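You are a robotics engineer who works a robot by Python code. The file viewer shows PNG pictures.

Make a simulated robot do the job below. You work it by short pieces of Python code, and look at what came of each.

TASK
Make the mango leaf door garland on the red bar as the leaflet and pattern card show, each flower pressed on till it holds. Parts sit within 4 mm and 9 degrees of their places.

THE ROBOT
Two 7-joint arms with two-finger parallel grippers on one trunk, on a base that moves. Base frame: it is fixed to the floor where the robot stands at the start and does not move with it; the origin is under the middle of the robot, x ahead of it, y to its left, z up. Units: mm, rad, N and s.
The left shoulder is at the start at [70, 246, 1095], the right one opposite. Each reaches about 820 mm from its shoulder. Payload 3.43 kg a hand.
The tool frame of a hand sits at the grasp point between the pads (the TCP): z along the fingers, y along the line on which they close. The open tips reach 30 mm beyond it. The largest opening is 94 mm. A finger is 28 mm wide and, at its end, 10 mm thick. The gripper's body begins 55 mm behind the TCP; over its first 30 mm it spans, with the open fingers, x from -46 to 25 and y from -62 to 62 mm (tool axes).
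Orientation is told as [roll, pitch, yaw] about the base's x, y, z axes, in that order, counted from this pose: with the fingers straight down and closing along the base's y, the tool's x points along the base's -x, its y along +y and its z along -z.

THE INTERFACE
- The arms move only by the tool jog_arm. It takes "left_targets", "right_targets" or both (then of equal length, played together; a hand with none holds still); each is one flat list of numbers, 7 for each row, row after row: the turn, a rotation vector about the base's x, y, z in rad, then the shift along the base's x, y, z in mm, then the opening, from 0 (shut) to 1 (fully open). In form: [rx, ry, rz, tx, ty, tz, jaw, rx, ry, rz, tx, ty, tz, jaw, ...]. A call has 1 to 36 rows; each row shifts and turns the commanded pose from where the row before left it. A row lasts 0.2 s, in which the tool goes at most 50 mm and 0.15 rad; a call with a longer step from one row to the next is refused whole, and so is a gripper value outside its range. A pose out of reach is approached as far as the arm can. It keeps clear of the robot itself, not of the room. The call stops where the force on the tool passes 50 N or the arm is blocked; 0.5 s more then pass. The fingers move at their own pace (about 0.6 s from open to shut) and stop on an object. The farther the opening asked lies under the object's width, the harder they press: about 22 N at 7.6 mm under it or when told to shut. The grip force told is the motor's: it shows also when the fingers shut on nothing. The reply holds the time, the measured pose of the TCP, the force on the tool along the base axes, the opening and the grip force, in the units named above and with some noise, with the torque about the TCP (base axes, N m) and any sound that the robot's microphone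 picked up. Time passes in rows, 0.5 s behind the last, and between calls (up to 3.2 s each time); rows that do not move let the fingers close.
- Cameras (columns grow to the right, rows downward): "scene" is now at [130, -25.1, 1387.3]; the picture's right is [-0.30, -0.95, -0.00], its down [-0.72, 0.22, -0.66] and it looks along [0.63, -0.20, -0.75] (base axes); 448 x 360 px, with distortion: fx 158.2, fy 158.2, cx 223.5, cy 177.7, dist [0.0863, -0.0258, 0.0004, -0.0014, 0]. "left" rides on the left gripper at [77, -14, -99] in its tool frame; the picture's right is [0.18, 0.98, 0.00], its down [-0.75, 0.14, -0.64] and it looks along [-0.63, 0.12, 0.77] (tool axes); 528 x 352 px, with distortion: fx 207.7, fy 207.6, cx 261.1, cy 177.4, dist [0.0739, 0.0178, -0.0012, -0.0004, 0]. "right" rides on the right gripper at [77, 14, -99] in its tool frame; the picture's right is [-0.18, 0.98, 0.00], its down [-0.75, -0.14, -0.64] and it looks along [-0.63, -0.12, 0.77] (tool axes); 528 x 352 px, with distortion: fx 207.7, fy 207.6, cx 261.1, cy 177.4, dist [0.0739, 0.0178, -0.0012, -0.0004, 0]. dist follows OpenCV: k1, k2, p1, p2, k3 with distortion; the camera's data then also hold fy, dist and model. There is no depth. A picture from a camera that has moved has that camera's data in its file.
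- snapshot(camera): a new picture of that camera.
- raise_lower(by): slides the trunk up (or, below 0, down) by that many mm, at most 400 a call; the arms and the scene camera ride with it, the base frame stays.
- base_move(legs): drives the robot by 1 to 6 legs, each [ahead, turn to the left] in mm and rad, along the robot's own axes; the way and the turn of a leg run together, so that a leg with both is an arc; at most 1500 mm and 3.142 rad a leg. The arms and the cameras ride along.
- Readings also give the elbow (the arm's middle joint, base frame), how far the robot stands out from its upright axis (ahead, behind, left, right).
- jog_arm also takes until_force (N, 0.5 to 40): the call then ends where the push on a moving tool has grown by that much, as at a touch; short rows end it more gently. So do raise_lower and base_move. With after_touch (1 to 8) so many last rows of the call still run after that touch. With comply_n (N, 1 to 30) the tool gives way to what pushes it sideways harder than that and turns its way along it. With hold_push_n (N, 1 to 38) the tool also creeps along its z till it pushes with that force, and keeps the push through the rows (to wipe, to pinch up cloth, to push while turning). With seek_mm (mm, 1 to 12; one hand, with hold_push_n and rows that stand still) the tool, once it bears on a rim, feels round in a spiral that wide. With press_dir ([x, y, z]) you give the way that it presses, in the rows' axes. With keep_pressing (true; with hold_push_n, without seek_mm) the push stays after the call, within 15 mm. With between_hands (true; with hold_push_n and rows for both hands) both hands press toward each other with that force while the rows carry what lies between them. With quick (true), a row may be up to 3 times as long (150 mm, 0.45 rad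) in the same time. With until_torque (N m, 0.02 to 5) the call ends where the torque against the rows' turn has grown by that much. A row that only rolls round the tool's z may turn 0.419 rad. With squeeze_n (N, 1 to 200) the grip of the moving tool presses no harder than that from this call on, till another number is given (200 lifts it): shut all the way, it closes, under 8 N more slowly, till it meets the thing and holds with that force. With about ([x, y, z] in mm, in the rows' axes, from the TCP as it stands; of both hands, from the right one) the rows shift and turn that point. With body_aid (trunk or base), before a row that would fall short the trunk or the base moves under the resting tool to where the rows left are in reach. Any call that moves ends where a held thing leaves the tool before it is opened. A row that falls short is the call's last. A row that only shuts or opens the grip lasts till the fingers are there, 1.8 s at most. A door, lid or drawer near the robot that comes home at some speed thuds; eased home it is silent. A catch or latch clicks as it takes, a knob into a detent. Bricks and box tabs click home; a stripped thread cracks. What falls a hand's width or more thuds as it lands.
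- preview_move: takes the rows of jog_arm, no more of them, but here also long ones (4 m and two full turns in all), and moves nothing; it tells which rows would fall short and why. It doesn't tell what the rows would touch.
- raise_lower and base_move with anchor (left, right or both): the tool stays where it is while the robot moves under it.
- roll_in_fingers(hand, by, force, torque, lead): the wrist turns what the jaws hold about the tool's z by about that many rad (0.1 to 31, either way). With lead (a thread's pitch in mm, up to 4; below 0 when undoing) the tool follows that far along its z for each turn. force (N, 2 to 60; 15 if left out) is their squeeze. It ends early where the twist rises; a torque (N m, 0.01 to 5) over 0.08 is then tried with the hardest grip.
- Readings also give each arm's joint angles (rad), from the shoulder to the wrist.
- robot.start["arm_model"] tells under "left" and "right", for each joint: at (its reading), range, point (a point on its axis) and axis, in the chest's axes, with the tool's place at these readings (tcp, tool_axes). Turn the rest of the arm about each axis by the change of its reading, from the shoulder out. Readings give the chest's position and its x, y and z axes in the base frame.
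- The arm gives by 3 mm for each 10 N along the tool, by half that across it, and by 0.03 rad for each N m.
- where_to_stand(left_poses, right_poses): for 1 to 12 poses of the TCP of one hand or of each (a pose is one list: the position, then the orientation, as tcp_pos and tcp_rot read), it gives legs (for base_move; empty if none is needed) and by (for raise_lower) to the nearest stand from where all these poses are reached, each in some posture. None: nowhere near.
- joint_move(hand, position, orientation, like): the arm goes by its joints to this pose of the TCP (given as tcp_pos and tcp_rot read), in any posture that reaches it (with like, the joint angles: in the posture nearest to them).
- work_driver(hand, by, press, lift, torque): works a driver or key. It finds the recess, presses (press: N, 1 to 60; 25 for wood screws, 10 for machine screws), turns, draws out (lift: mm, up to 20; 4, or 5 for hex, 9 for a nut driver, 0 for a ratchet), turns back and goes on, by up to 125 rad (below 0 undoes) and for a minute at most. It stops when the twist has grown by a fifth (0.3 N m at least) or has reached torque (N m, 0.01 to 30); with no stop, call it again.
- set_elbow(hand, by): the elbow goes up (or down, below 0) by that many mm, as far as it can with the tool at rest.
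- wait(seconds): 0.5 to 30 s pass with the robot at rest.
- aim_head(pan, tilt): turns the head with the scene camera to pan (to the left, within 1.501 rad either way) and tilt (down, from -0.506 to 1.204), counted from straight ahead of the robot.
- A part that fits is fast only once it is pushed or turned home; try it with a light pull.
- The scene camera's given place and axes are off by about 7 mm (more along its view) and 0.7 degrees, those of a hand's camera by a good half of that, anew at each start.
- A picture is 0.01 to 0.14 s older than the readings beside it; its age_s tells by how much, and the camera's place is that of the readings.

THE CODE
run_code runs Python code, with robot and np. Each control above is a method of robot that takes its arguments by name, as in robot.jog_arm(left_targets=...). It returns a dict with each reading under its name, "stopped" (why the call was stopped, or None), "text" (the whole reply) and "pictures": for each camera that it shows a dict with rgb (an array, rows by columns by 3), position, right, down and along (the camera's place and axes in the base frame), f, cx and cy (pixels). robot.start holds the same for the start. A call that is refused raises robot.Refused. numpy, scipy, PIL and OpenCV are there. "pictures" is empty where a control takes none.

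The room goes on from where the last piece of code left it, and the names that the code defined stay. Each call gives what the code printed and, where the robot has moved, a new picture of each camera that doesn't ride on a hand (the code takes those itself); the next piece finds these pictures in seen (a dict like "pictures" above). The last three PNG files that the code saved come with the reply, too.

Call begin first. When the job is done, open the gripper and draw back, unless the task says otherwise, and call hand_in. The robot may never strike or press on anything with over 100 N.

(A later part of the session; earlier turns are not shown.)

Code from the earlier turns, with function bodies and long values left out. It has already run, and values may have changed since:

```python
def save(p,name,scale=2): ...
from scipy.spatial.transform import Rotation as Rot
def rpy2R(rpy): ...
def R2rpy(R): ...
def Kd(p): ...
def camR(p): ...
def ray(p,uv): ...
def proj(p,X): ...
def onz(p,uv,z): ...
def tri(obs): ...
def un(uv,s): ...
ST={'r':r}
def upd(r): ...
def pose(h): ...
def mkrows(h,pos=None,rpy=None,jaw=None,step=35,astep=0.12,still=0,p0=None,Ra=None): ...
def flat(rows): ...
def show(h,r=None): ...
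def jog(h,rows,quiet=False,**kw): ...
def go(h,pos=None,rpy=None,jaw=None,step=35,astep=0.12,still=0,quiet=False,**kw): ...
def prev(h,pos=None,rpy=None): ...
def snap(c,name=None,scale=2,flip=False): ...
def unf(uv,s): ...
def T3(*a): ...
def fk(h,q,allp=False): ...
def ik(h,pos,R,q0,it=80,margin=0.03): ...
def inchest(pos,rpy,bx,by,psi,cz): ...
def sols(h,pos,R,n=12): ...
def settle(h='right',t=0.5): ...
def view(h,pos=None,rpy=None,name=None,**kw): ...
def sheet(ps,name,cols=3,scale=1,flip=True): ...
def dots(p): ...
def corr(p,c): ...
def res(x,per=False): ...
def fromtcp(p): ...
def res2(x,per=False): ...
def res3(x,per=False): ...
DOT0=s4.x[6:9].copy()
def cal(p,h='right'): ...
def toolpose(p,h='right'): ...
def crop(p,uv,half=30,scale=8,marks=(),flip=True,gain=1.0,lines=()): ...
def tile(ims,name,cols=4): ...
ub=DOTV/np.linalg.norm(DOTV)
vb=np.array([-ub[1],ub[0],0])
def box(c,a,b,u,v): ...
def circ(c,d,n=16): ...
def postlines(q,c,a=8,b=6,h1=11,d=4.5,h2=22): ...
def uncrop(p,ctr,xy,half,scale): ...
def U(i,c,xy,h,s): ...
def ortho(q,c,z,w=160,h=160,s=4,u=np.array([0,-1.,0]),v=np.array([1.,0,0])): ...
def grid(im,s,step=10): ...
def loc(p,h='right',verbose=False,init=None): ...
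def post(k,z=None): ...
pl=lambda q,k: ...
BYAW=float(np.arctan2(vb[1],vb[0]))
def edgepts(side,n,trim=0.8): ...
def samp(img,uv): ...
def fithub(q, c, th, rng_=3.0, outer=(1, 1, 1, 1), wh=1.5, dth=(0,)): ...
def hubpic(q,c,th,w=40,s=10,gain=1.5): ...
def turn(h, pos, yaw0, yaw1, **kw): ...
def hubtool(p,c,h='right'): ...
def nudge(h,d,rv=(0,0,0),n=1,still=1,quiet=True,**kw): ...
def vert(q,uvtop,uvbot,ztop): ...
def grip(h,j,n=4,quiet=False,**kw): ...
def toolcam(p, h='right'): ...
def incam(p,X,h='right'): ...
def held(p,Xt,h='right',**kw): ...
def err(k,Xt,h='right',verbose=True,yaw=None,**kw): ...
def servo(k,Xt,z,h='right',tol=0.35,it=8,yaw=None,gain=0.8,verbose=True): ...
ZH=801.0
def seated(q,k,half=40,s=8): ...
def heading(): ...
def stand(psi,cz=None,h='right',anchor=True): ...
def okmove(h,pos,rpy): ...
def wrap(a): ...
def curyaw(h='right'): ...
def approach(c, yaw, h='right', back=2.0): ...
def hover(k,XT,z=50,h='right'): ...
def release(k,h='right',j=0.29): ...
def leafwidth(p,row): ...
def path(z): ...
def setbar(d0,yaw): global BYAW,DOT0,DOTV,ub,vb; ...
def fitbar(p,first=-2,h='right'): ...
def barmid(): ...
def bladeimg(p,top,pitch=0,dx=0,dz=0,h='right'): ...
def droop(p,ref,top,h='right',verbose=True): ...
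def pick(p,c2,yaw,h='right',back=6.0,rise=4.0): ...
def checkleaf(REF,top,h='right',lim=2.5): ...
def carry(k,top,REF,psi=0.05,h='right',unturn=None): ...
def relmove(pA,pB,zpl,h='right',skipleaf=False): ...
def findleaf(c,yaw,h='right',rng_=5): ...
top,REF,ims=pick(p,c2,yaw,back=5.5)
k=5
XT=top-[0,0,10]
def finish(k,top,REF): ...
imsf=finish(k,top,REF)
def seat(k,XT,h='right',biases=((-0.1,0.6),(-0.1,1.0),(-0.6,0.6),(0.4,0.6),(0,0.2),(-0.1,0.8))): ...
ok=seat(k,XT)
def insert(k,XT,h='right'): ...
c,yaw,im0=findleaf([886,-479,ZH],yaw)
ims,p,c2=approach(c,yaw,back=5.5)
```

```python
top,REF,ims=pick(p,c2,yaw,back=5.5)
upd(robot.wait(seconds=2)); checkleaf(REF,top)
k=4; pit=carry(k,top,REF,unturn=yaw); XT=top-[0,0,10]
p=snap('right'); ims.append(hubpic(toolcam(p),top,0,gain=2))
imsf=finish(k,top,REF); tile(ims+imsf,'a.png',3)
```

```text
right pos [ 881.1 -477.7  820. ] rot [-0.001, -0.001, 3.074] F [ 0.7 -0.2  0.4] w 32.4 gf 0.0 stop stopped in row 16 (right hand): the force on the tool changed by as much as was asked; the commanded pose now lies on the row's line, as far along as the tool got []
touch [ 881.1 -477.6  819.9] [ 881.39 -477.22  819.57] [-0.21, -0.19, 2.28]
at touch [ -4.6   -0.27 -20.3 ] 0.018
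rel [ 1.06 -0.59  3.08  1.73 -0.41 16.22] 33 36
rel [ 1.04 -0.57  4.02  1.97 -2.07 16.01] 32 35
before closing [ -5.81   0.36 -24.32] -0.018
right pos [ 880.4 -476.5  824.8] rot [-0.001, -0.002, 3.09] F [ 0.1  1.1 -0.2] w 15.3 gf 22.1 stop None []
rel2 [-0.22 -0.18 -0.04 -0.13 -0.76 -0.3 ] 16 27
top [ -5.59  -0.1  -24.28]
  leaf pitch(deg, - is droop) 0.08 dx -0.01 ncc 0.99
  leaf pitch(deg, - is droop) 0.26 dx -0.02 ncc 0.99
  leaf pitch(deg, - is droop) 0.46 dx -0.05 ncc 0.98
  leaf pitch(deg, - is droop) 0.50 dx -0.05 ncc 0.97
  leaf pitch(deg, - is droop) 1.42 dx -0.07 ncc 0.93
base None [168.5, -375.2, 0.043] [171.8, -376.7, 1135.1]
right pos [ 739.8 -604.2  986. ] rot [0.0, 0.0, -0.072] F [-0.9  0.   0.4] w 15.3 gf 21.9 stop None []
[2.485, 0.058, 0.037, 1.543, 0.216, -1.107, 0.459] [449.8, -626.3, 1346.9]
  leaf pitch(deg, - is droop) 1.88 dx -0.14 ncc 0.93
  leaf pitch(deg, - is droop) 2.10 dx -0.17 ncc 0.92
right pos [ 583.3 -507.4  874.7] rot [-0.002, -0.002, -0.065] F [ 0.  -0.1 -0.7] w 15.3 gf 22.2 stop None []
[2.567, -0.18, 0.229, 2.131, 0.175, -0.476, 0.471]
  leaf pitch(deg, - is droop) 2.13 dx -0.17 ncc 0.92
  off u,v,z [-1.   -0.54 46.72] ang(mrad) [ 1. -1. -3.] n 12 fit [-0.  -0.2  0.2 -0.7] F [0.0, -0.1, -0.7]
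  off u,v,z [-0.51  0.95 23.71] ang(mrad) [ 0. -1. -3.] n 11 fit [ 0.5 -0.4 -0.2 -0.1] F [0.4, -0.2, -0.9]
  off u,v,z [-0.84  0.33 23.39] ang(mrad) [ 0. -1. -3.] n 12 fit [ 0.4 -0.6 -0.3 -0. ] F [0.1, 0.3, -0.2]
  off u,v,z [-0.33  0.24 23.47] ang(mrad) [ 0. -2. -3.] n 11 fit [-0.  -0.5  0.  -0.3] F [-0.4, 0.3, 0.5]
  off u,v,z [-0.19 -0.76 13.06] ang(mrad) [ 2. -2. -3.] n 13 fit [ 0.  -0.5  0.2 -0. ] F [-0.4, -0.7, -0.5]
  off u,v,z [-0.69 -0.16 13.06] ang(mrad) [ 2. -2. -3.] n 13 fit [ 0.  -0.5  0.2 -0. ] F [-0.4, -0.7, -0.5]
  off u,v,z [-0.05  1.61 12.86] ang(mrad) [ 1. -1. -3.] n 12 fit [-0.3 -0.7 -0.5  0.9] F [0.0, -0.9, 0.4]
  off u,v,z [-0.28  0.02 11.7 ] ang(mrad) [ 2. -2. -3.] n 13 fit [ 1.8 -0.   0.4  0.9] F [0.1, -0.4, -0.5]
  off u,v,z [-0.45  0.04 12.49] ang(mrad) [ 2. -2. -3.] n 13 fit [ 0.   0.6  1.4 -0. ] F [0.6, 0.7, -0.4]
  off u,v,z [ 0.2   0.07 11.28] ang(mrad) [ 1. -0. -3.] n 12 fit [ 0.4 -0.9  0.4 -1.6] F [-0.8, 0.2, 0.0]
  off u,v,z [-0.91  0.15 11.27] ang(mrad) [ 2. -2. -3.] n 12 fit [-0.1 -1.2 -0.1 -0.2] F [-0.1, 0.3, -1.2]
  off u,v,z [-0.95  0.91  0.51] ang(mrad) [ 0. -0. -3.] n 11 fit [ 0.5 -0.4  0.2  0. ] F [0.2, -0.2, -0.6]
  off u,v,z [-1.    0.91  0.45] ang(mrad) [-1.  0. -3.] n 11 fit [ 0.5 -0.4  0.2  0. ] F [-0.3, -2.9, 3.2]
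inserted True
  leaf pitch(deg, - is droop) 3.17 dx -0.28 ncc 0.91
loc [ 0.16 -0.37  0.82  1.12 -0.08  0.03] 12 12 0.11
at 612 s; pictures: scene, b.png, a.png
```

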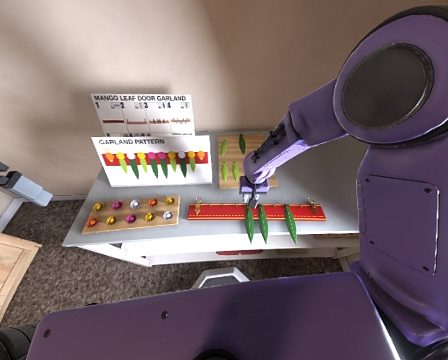

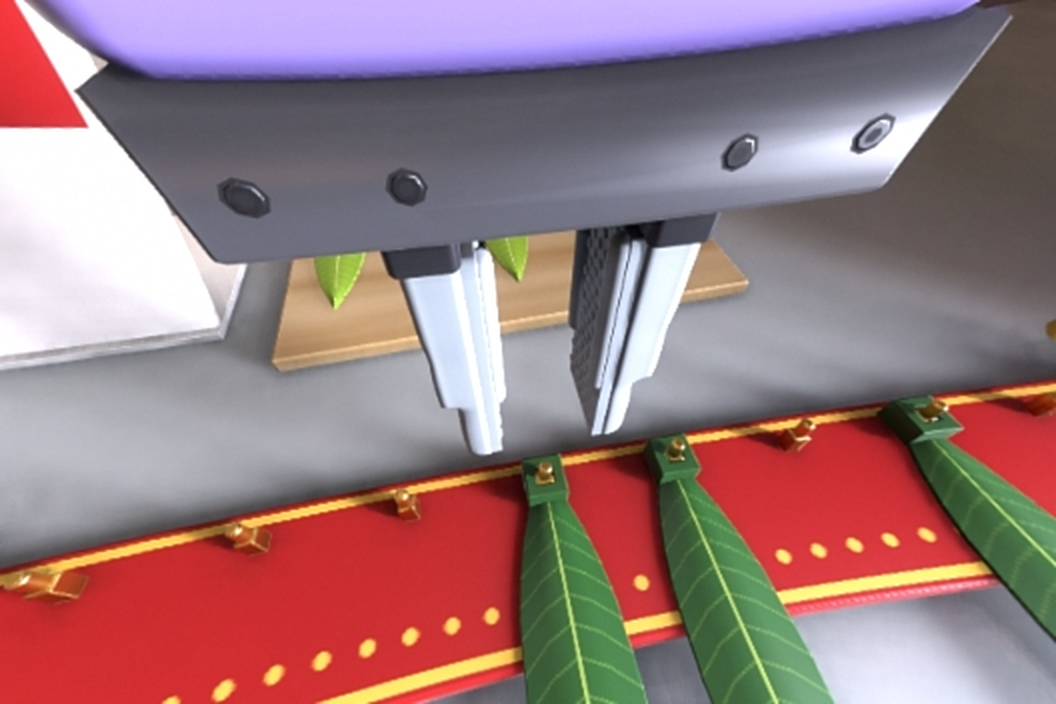

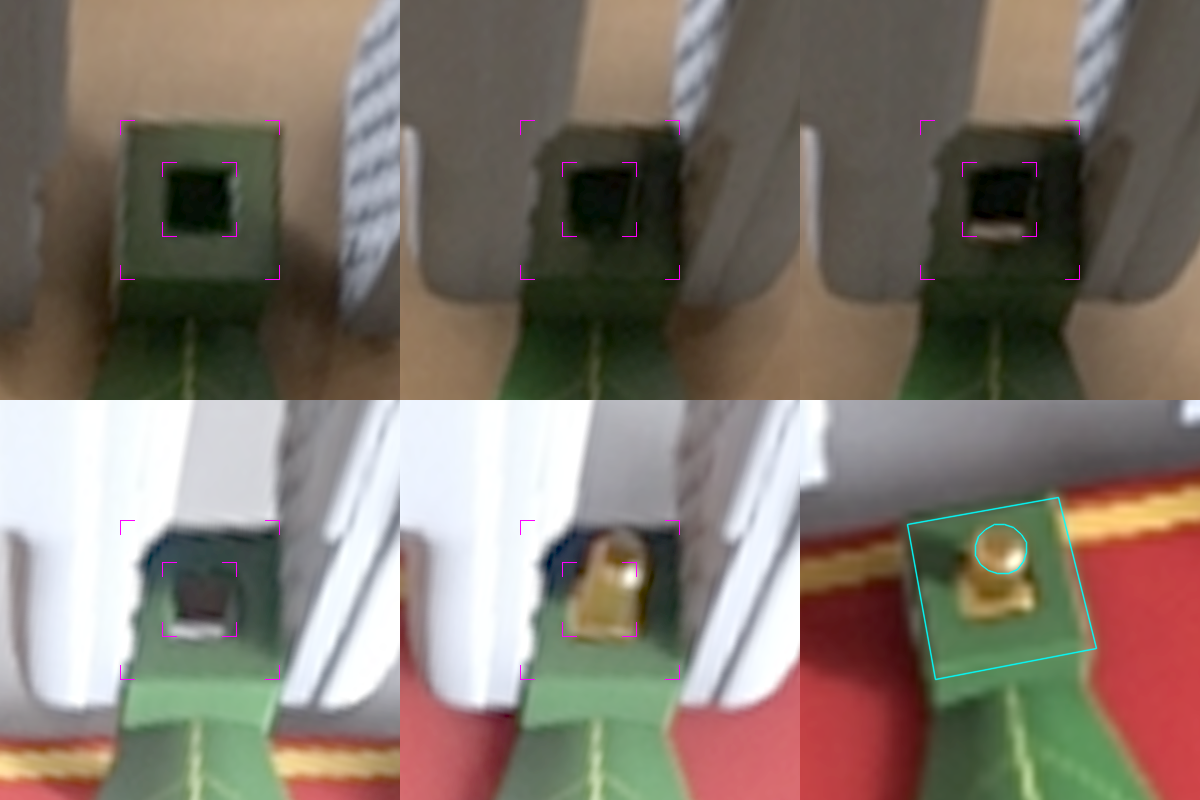

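```python
go('right',[740,-560,960],[0,0,0],jaw=1.0,quiet=True)
turn('right',[700,-520,980],curyaw(),2.7)
Rv=Rot.from_euler('z',2.7).as_matrix()@rpy2R([0,-0.7,0])
if okmove('right',[640,-500,1000],Rv):
    pA_=cal(view('right',[640,-500,1000],Rv,name='a.png'))
    pB_=cal(view('right',[640,-400,960],Rv,name='b.png'))
print(ST['r']['text'])
```

```text
right pos [ 701.9 -521.3  981.8] rot [0.006, 0.003, 2.708] F [0.5 0.9 0.4] w 93.8 gf 0.0 stop None []
time: 622.8
left_tcp_pos: [485.1, 35.6, 1125.5]
left_tcp_rot: [-0.002, 0.008, 0.038]
left_force: [-0.1, 0.3, 0.2]
left_mean force: [-0.26, -0.26, 0.16]
left_moment: [0.03, 0.0, 0.01]
left_grip_width: 93.9
left_grip_force: 0.0
left_joint angles: [1.637, 1.641, 2.094, 2.143, 0.093, -2.88, 1.899]
left_elbow: [223.3, 163.6, 1151.1]
right_tcp_pos: [637.3, -396.6, 958.4]
right_tcp_rot: [0.001, -0.7, 2.701]
right_force: [0.8, 0.0, 0.1]
right_mean force: [0.36, -0.28, 0.05]
right_moment: [-0.01, -0.02, 0.02]
right_grip_width: 93.8
right_grip_force: 0.1
right_joint angles: [2.0, 0.255, 0.824, 1.347, 0.22, -1.688, -1.573]
right_elbow: [522.1, -661.0, 1236.6]
trunk travel left (down, up): [-716.0, 124.0]
robot x, y, heading: [168.5, -375.2, 0.043]
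stands out: [633.0, 272.0, 603.0, 377.0]
chest position: [172.5, -376.5, 1135.7]
chest axes: [[0.9991, 0.0434, -0.0001], [-0.0434, 0.9991, -0.0002], [0.0001, 0.0002, 1.0]]
head pan, tilt: [-0.101, 0.948]
at 623 s; pictures: scene, a.png, b.png
```

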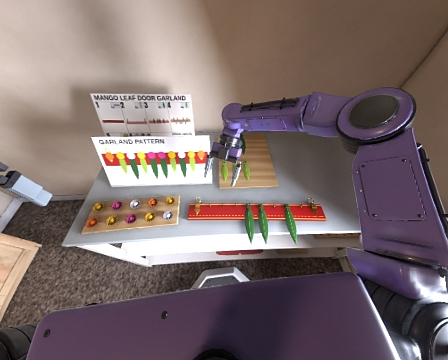

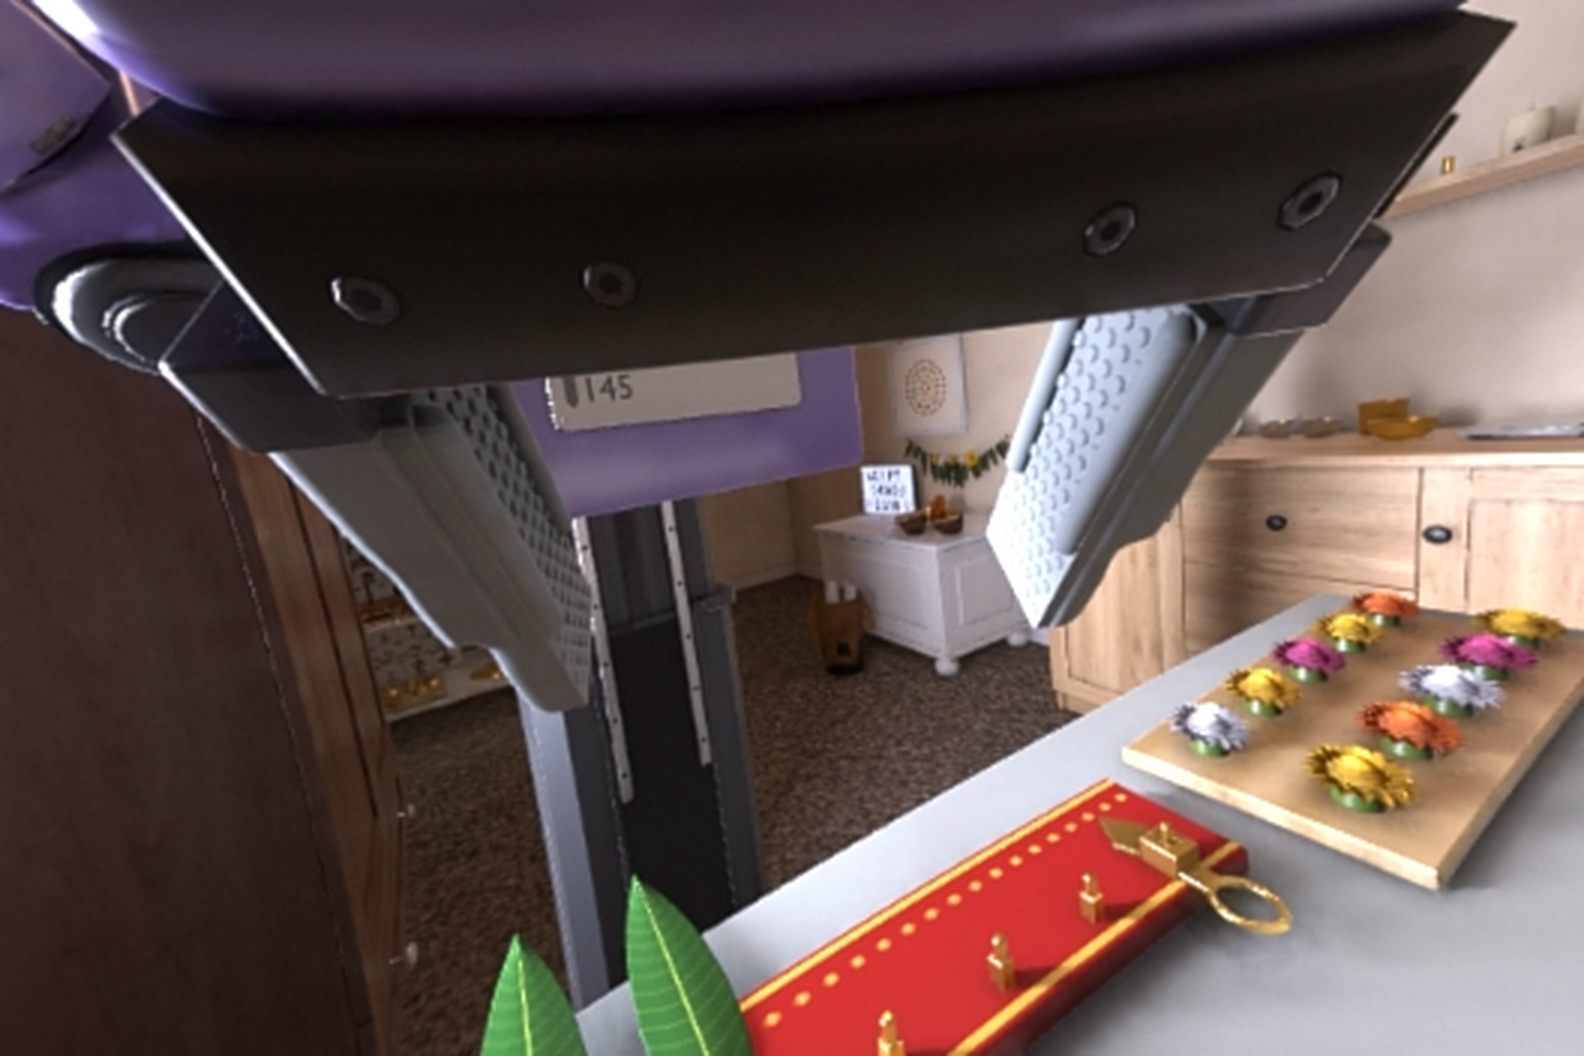

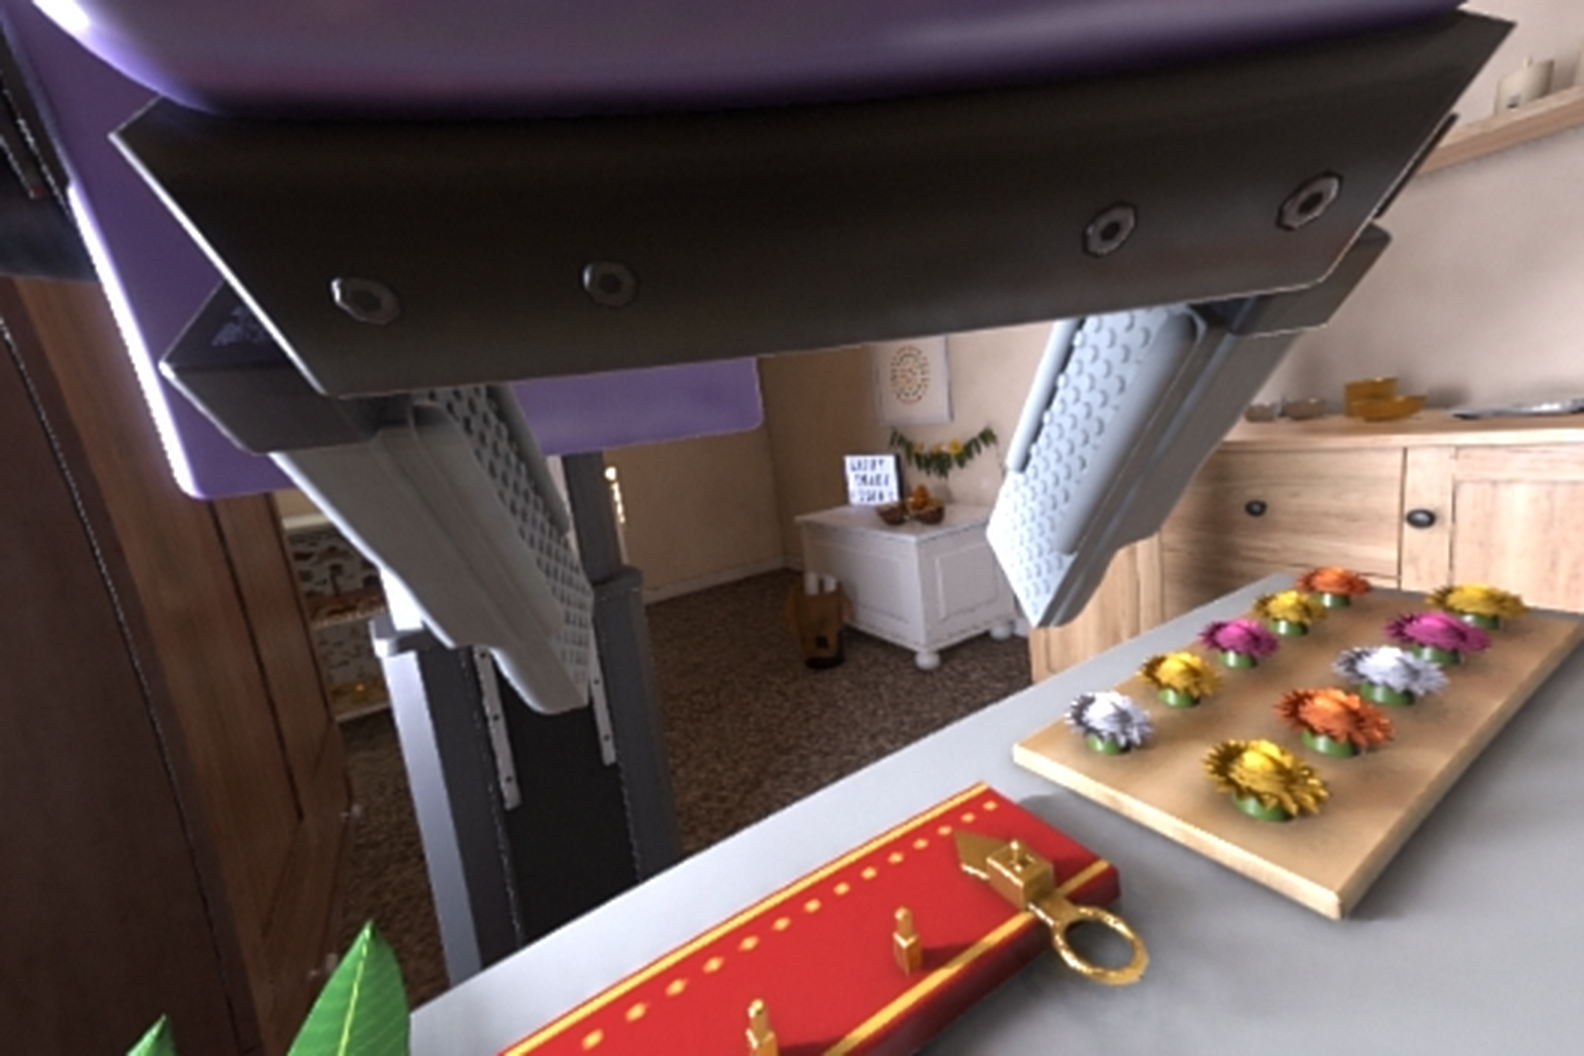

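```python
X,e=T3((pA_,(862,462)),(pB_,(762,426))); print('chest lower left corner',X,e)
v=ray(pB_,unf((192,497),3)); t=(X[2]-pB_['position'][2])/v[2]; print('lower right',pB_['position']+v*t)
t=(X[0]+15-pB_['position'][0])/v[0]; print('lower right',pB_['position']+v*t)
go('right',[700,-540,990],[0,0,2.7],quiet=True); turn('right',[760,-560,950],2.7,0)
for psi in (1.0,1.15,1.3):
    sh=np.array([171.5,-377])+Rot.from_euler('z',psi).as_matrix()[:2,:2]@[70,-246]
    print(psi,sh,[ (cz,int(np.linalg.norm(np.r_[sh,cz]-[1034,-535,1010])),int(np.linalg.norm(np.r_[sh,cz]-[1034-190*np.sin(0.25),-535,1005]))) for cz in (1050,1090,1130)])
```

```text
chest lower left corner [ 285.  -202.8  970.1] [0.05, 0.06]
lower right [ 255.92 -540.6   970.1 ]
lower right [ 300.   -533.14  971.2 ]
right pos [ 759.7 -563.3  950.2] rot [0.002, 0.003, -0.003] F [ 0.3  0.4 -0.1] w 93.8 gf 0.1 stop None []
1.0 [ 416.32 -451.01] [(1050, 624, 578), (1090, 628, 583), (1130, 634, 590)]
1.15 [ 424.63 -413.59] [(1050, 622, 577), (1090, 626, 581), (1130, 632, 588)]
1.3 [ 427.26 -375.36] [(1050, 628, 583), (1090, 632, 588), (1130, 638, 595)]
at 629 s; pictures: scene
```

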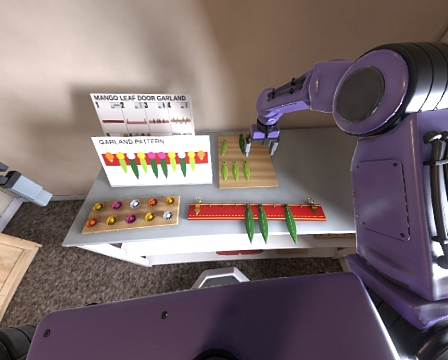

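```python
go('right',[780,-560,950],[0,0,0],jaw=0.34,quiet=True)
stand(0.8); stand(1.52)
r=upd(robot.base_move(legs=[[-90,0]],anchor='right')); print(r['stopped'],r['robot x, y, heading'],r['chest position'])
stand(1.2,1070)
D2=np.array([1028,-535,ZH])
print(okmove('right',D2+[6,0,70],[0,0,0]),okmove('right',D2+[6,0,18],[0,0,0]))
```

```text
base None [168.4, -377.4, 0.81] [172.5, -376.7, 1135.8]
right pos [ 783.3 -557.   951.2] rot [-0.003, -0.004, 0.01] F [-0.2  0.2 -0.3] w 31.9 gf 0.2 stop None []
[2.902, 0.398, -0.901, 2.002, 0.126, -0.789, 0.105] [551.7, -531.9, 1384.7]
base None [171.2, -377.5, 1.539] [173.7, -376.0, 1134.7]
right pos [ 785.9 -543.9  950.5] rot [0.002, -0.001, 0.034] F [-1.  -0.5  0.1] w 31.9 gf 0.1 stop None []
[2.972, 0.77, -2.215, 1.815, 1.049, -1.079, -0.834] [638.5, -306.3, 1327.4]
None [168.0, -469.5, 1.54] [168.8, -469.0, 1135.5]
base None [166.9, -466.9, 1.195] [168.7, -469.3, 1135.5]
trunk None [167.3, -469.7, 1072.8]
right pos [ 785.3 -549.3  951.3] rot [0.001, -0.003, 0.03] F [-0.1  0.1 -1.1] w 31.9 gf 0.0 stop None []
[2.618, 0.161, -1.464, 2.068, 0.937, -1.119, -0.382] [540.7, -386.7, 1312.8]
True True
at 652 s; pictures: scene
```

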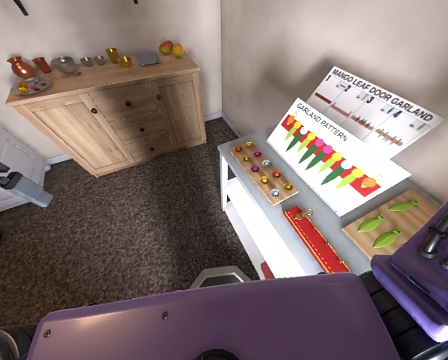

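```python
q1=cal(view('right',[940,-540,930],[0,0,0],name='a.png')); print(ST['r']['right_joint angles'],ST['r']['right_elbow'])
tile([grid(ortho(q1,[1050,-560,0],781,300,200,4),4)],'b.png',1)
r=upd(robot.aim_head(pan=-0.5,tilt=0.8)); Sx=snap('scene','c.png',3)
```

```text
[2.482, 0.59, -1.325, 1.382, 0.941, -1.307, -0.056] [645.7, -428.1, 1244.6]
at 655 s; pictures: scene, a.png, b.png, c.png
```

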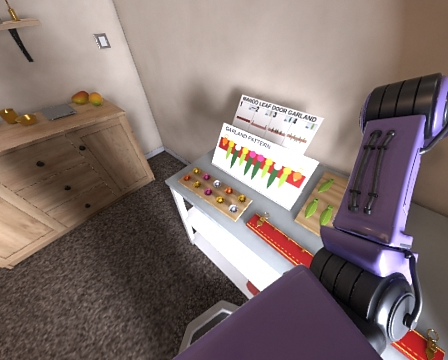

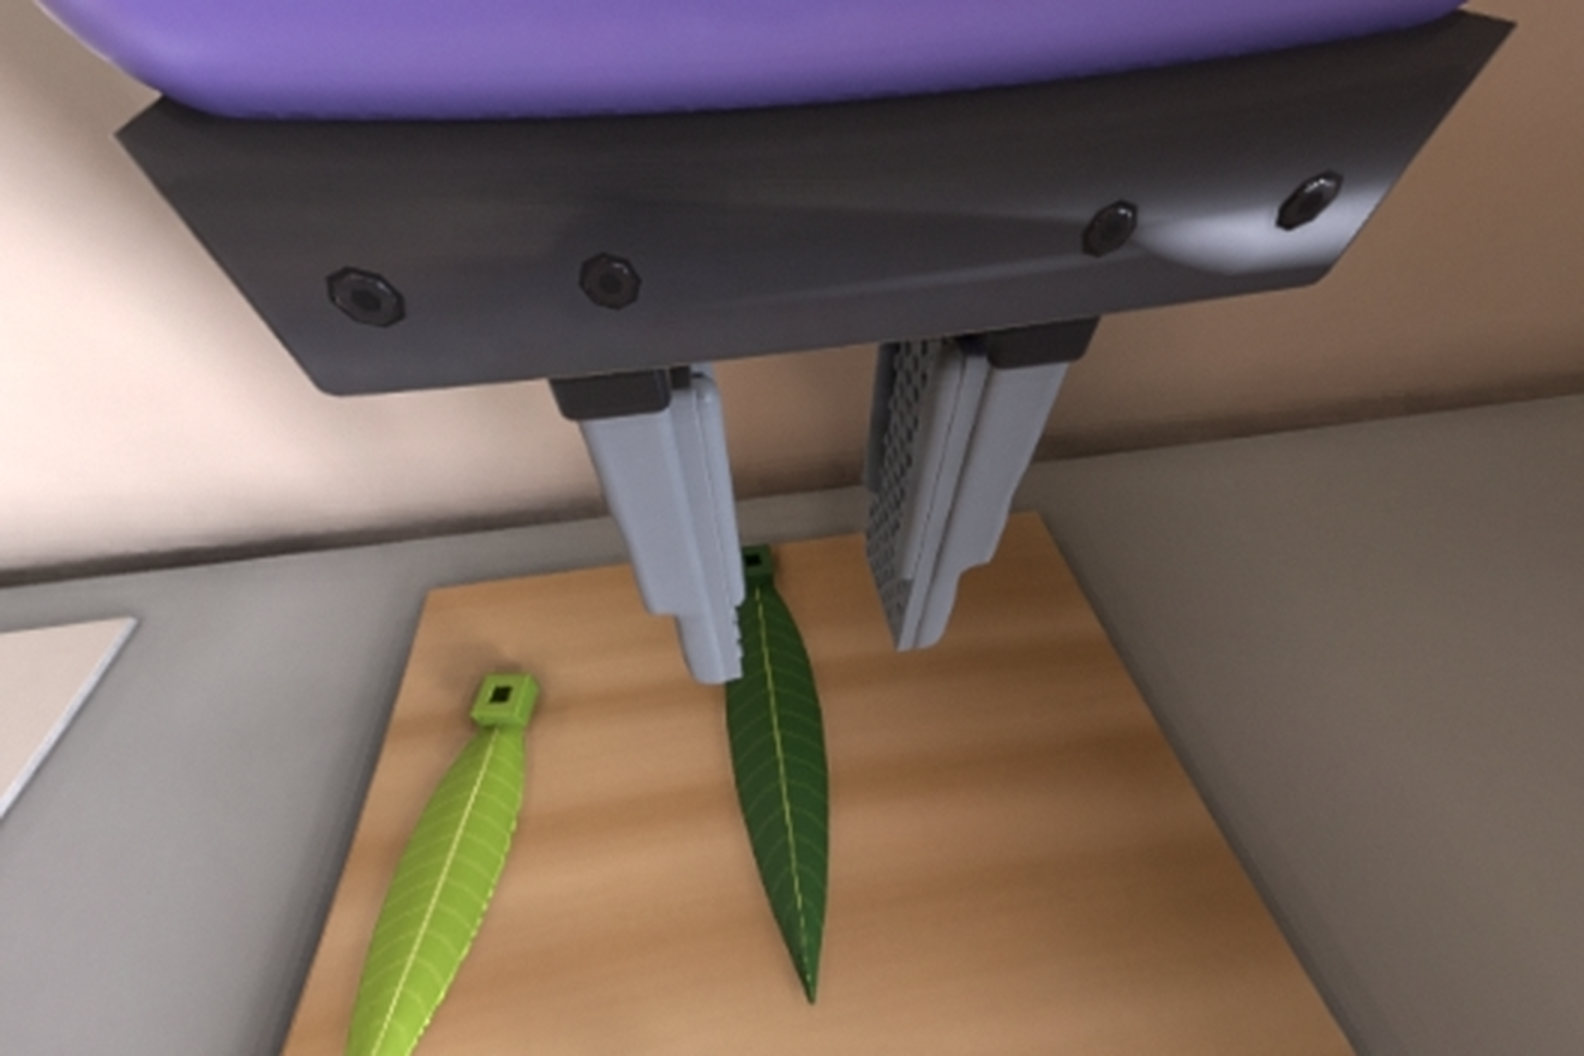

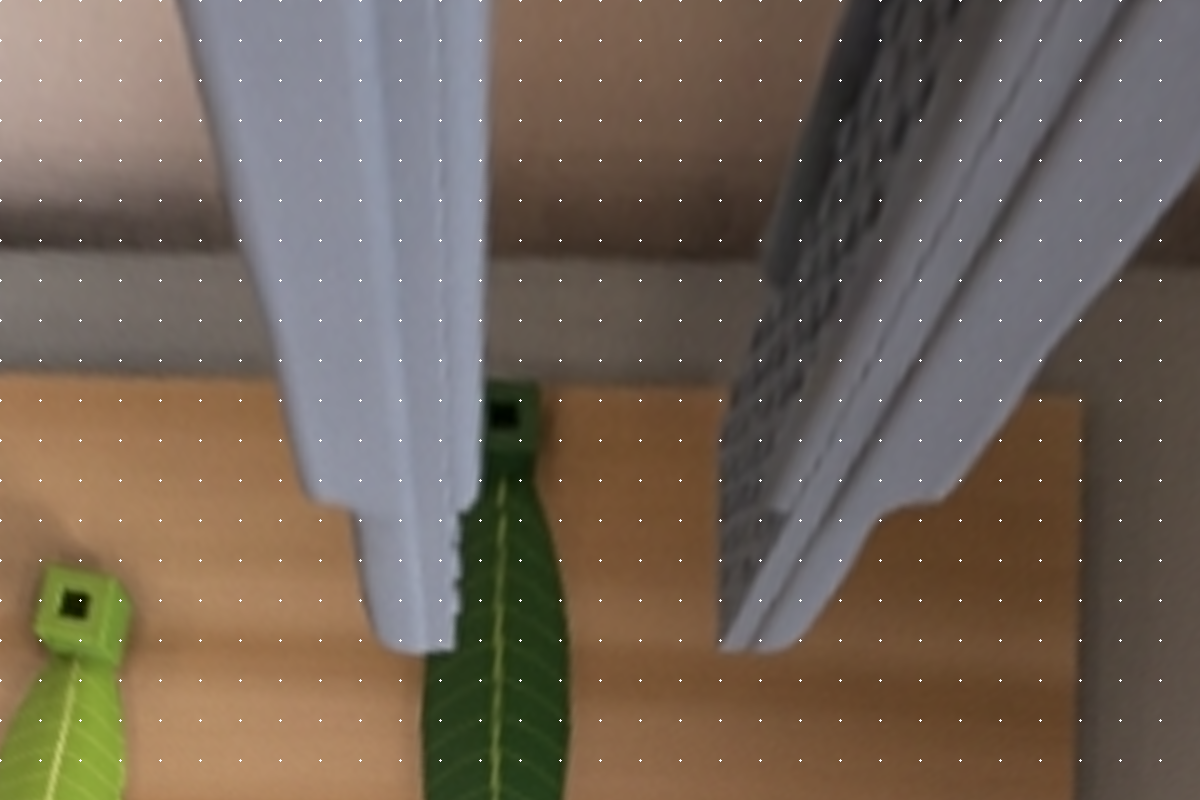

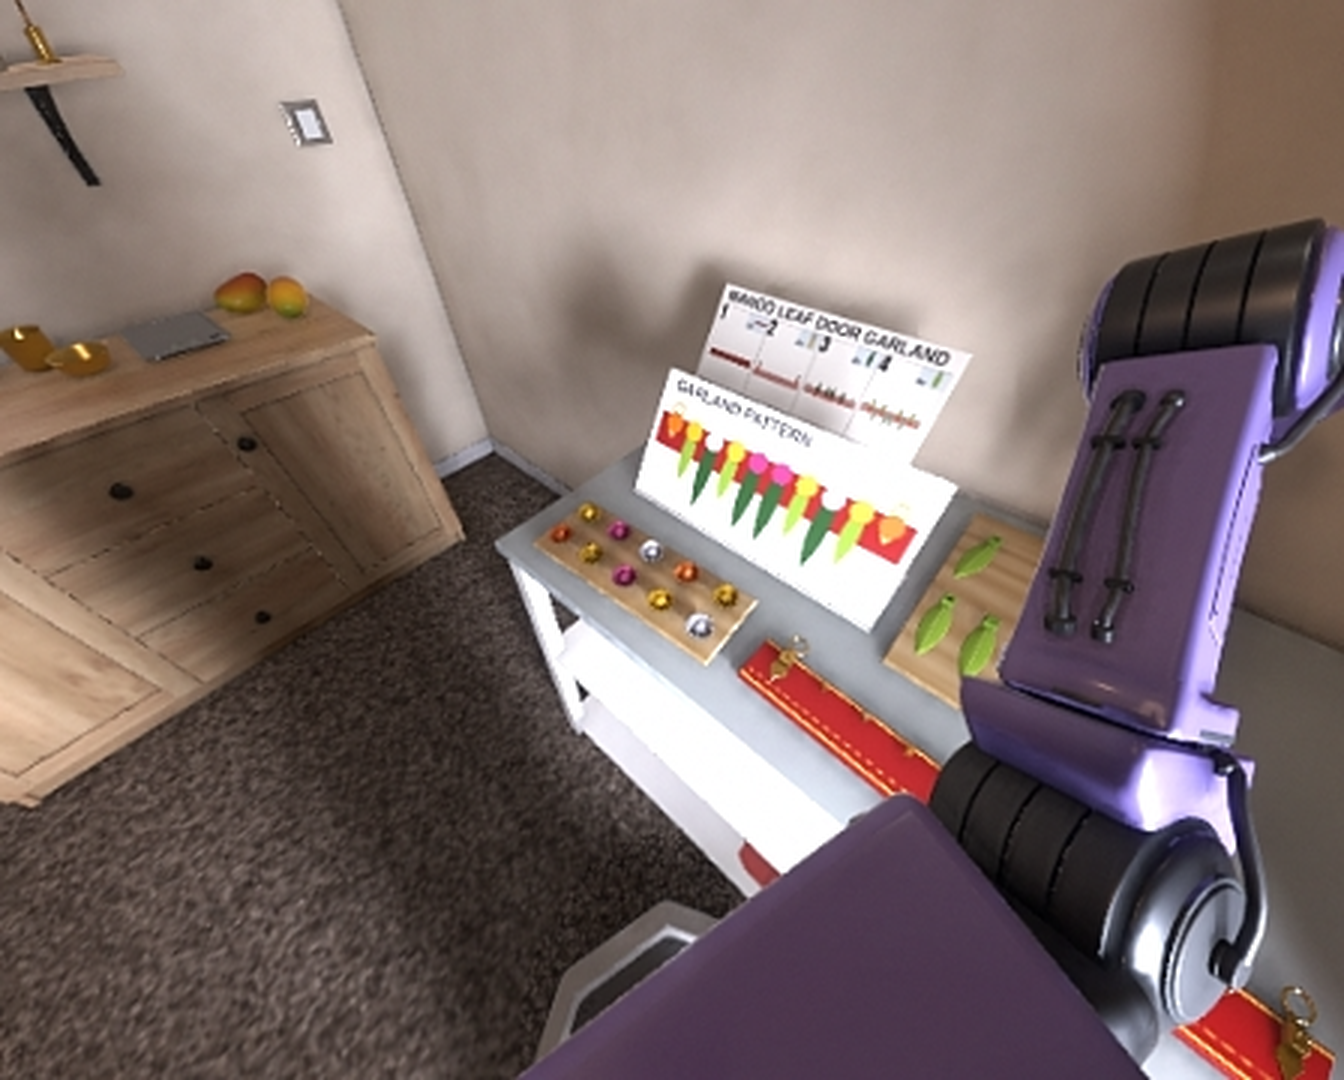

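```python
upd(robot.aim_head(pan=-0.1,tilt=0.95))
D2=np.array([1031,-535.5,ZH])
go('right',[1000,-535.5,865],[0,0,-0.02],still=1)
r=nudge('right',[1039-pose('right')[0][0],0,0],n=16,still=0,quiet=False,until_force=5); r=settle(); print(r['right_mean force'],r['stands out'],r['right_joint angles'],r['right_elbow'])
p=snap('right','b.png',2,True); c,a,s_=fithub(cal(p),D2,-0.02,rng_=4); print(c,a,s_); tile([hubpic(cal(p),c,a,80,5)],'a.png',1)
```

```text
right pos [1000.6 -535.3  870.4] rot [-0.002, 0.004, -0.015] F [0.5 0.6 0.4] w 31.9 gf 0.1 stop None []
right pos [1039.7 -534.2  867.2] rot [-0.002, 0.004, -0.017] F [0.8 0.2 0.2] w 31.9 gf 0.1 stop None []
[0.34, -0.1, 0.26] [388.0, 272.0, 603.0, 894.0] [2.084, 1.075, -0.937, 0.532, 0.946, -1.59, 0.312] [713.0, -491.2, 1111.4]
[1028.71 -534.3   801.  ] -0.021489611435270436 8.395401358604431
at 662 s; pictures: scene, b.png, a.png
```

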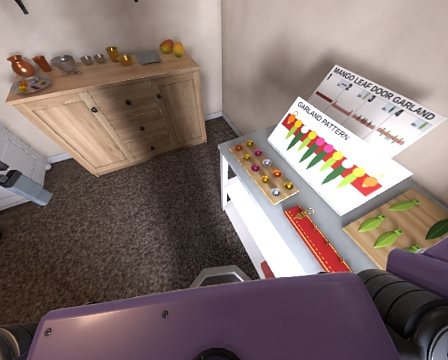

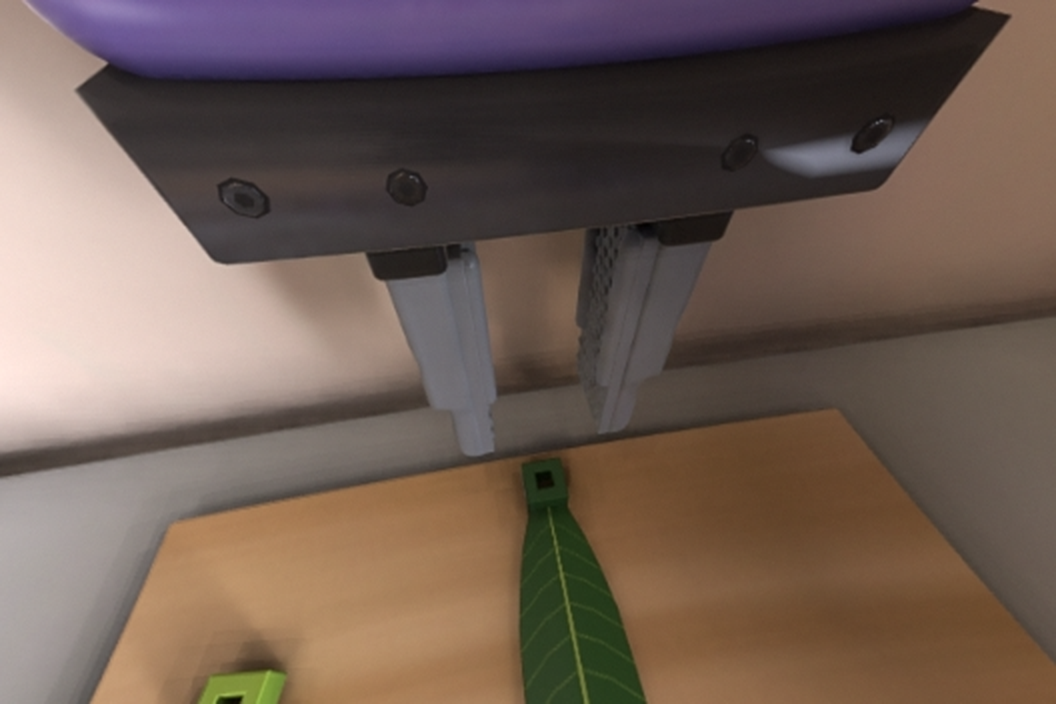

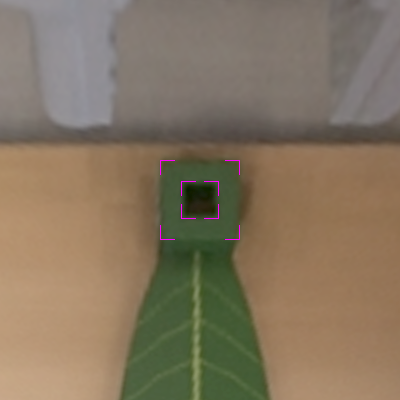

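```python
yaw=-0.02
ims0,p,c2=approach(c,yaw,back=5.5)
top,REF,ims=pick(p,c2,yaw,back=5.5)
checkleaf.__defaults__=('right',4.0)
k=2; pit=carry(k,top,REF); XT=top-[0,0,10]
p=snap('right'); ims.append(hubpic(toolcam(p),top,0,gain=2))
imsf=finish(k,top,REF); tile(ims+imsf,'a.png',3)
```

```text
hub [1030.7  -535.21  801.  ] dyaw -0.008 score 7.9
hub [1029.65 -534.72  801.  ] dyaw -0.011 in tool [ 4.6   0.29 32.27] score 7.9
right pos [1034.8 -536.3  820.3] rot [0.0, 0.005, -0.026] F [0.1 0.4 0.4] w 31.9 gf 0.1 stop stopped in row 12 (right hand): the force on the tool changed by as much as was asked; the commanded pose now lies on the row's line, as far along as the tool got []
touch [1034.  -535.3  820.3] [1033.81 -534.39  820.18] [-0.19, 0.06, 2.61]
at touch [ -5.09  -0.15 -20.3 ] 0.015
rel [ 0.28 -0.05  3.86 -1.92 -2.61  8.11] 16 16
before closing [ -5.21  -0.03 -24.16] -0.015
right pos [1034.9 -536.1  822.6] rot [0.001, 0.002, -0.018] F [ 0.1 -0.4  1.3] w 15.0 gf 22.0 stop None []
rel2 [ 0.23  0.43 -1.02 -0.07  0.54 -1.05] 16 16
top [ -5.44  -0.1  -23.13]
  leaf pitch(deg, - is droop) 0.06 dx -0.01 ncc 0.99
  leaf pitch(deg, - is droop) 0.18 dx -0.02 ncc 0.99
  leaf pitch(deg, - is droop) 0.18 dx -0.01 ncc 0.99
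  leaf pitch(deg, - is droop) 0.41 dx -0.06 ncc 0.97
base None [168.8, -466.3, 0.793] [169.4, -469.1, 1069.4]
trunk None [168.6, -468.7, 1128.6]
right pos [ 742.5 -596.8  984.5] rot [-0.002, -0.002, -0.056] F [ 0.7  0.9 -0.1] w 15.0 gf 22.0 stop None []
[2.501, -0.187, -1.035, 2.145, 1.11, -1.119, -0.291] [502.4, -441.3, 1351.1]
  leaf pitch(deg, - is droop) 0.88 dx -0.10 ncc 0.98
  leaf pitch(deg, - is droop) 0.98 dx -0.11 ncc 0.97
right pos [ 586.6 -399.8  872.7] rot [0.0, 0.0, -0.065] F [-0.5 -0.7  0.1] w 15.0 gf 21.9 stop None []
[2.677, -0.206, -0.054, 2.412, 0.775, -0.387, 0.349]
  leaf pitch(deg, - is droop) 1.17 dx -0.10 ncc 0.98
  off u,v,z [-1.1  -3.24 46.06] ang(mrad) [ 1. -1. -1.] n 12 fit [-0.  -0.4  0.4  0.3] F [-0.5, -0.7, 0.1]
  off u,v,z [ 0.91  1.31 23.86] ang(mrad) [ 2. -0. -1.] n 11 fit [ 0.1  0.3 -1.2 -2.8] F [0.4, 0.7, -0.9]
  off u,v,z [ 0.25  0.47 24.59] ang(mrad) [ 2.  0. -1.] n 11 fit [ 0.8 -1.4  0.1 -1.8] F [-0.2, -0.5, -0.7]
  off u,v,z [-1.02  0.21 11.91] ang(mrad) [ 3. -1. -0.] n 13 fit [ 0.5 -0.7 -0.1  0.9] F [-0.4, 0.7, -0.3]
  off u,v,z [-1.52  0.81 11.91] ang(mrad) [ 3. -1. -0.] n 13 fit [ 0.5 -0.7 -0.   0.9] F [-0.4, 0.7, -0.3]
  off u,v,z [-1.16  1.31 11.86] ang(mrad) [ 3. -0. -0.] n 12 fit [ 0.  -1.  -1.2 -0.5] F [-0.3, 1.1, -0.4]
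  off u,v,z [ 0.18  1.16 11.7 ] ang(mrad) [ 3. -1. -1.] n 12 fit [ 0.7 -0.4 -1.  -1. ] F [0.0, 1.1, -0.4]
  off u,v,z [-0.45  0.59 11.69] ang(mrad) [ 3. -0. -0.] n 13 fit [ 0.  -0.3 -0.2 -1.4] F [-1.0, 0.1, -0.5]
  off u,v,z [-0.44  0.18  0.6 ] ang(mrad) [ 4.  3. -0.] n 12 fit [ 0.4 -0.8  0.2 -0.8] F [0.6, 0.8, 2.3]
inserted True
  leaf pitch(deg, - is droop) 1.60 dx -0.15 ncc 0.97
loc [ 1.04 -1.04 -0.14  3.45 -0.19 -0.64] 13 13 0.12
at 704 s; pictures: scene, b.png, a.png
```

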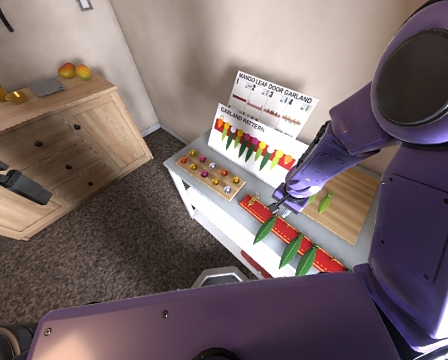

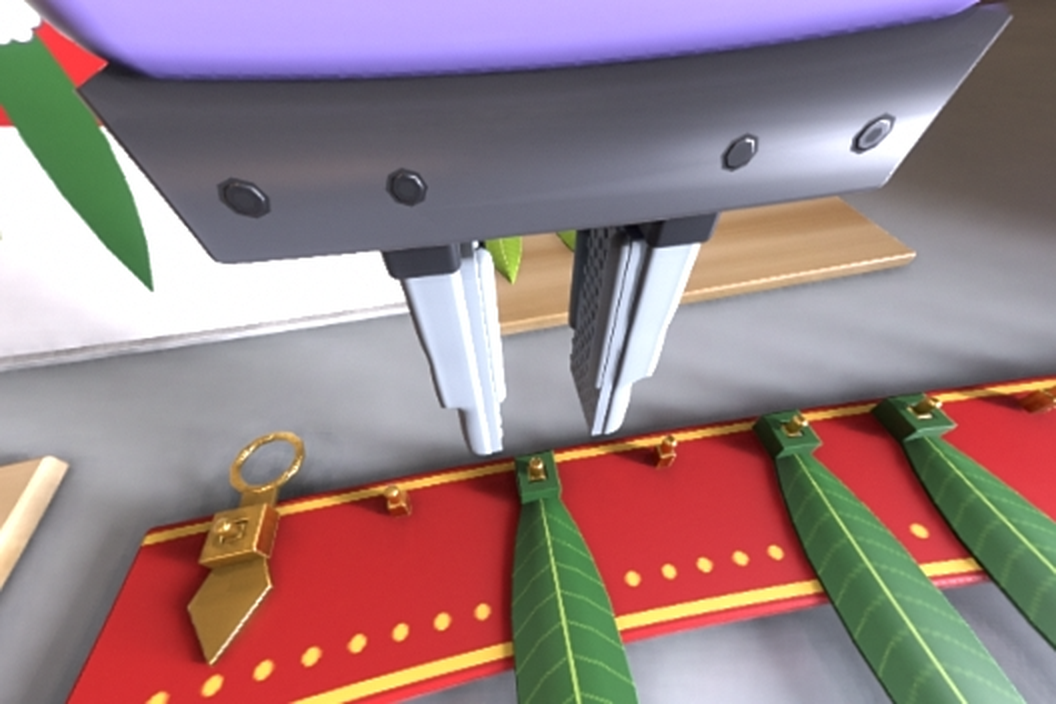

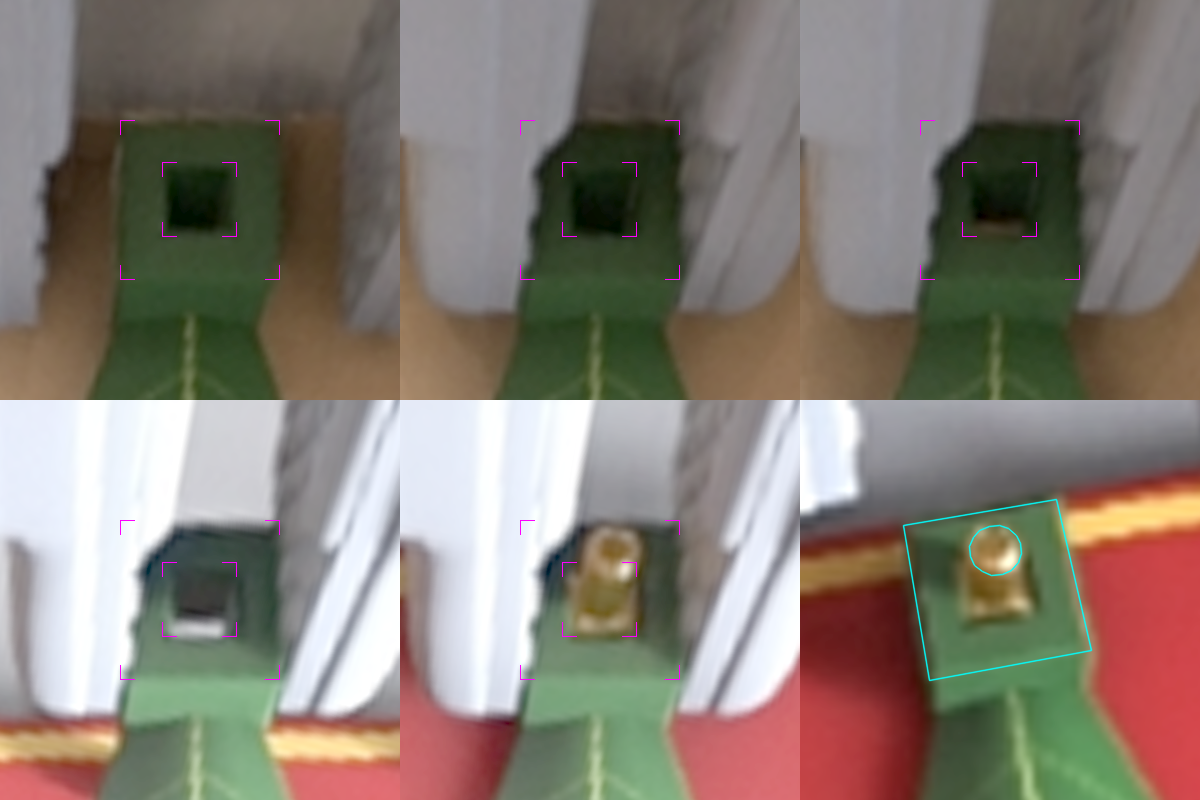

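```python
def stand(psi,cz=None,h='right'):
    for i in range(4):
        if abs(psi-heading())<0.06: break
        r=upd(robot.base_move(legs=[[0,float(np.clip(psi-heading(),-0.8,0.8))]],anchor=h)); print('base',r['stopped'],r['robot x, y, heading'],r['chest position'],[l for l in r['text'].split('\n') if 'short' in l or 'keep' in l])
        if psi-heading()<-0.1 and i<3:
            p0,Rr=pose(h); upd(robot.base_move(legs=[[0,float(max(psi-heading(),-0.3))]])); go(h,p0,Rr,quiet=True)
    if cz is not None and abs(cz-ST['r']['chest position'][2])>15:
        r=upd(robot.raise_lower(by=cz-ST['r']['chest position'][2],anchor=h)); print('trunk',r['stopped'],r['chest position'])
    show(h); print(round(heading(),2),ST['r'][h+'_joint angles'],ST['r'][h+'_elbow'])
go('right',[620,-420,940],[0,0,0],quiet=True)
go('right',[800,-560,940],[0,0,0],jaw=0.34,quiet=True)
stand(1.1,1100)
go('right',[950,-480,900],[0,0,-0.1],quiet=True)
c,yaw,im0=findleaf([986,-438,ZH],-0.11)
ims,p,c2=approach(c,yaw,back=5.5); tile([im0]+ims,'a.png',3); snap('right','c.png',2,True)
```

```text
base None [170.3, -473.8, 1.097] [169.1, -470.3, 1129.5] []
trunk None [168.0, -469.7, 1100.4]
right pos [ 801.8 -558.2  941.5] rot [-0.001, -0.004, 0.004] F [ 0.3 -0.4  0. ] w 32.0 gf 0.0 stop None []
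1.1 [2.847, 0.298, -1.199, 2.016, 0.478, -0.88, -0.065] [557.6, -490.9, 1353.6]
hub [ 986.95 -437.16  801.  ] yaw hub -0.223 rib -0.219 score 8.5 98.8
hub [ 986.99 -435.93  801.  ] dyaw 0.001 score 8.3
hub [ 986.35 -436.1   801.  ] dyaw 0.008 in tool [ 6.26 -0.47 35.46] score 8.4
at 717 s; pictures: scene, a.png, c.png
```

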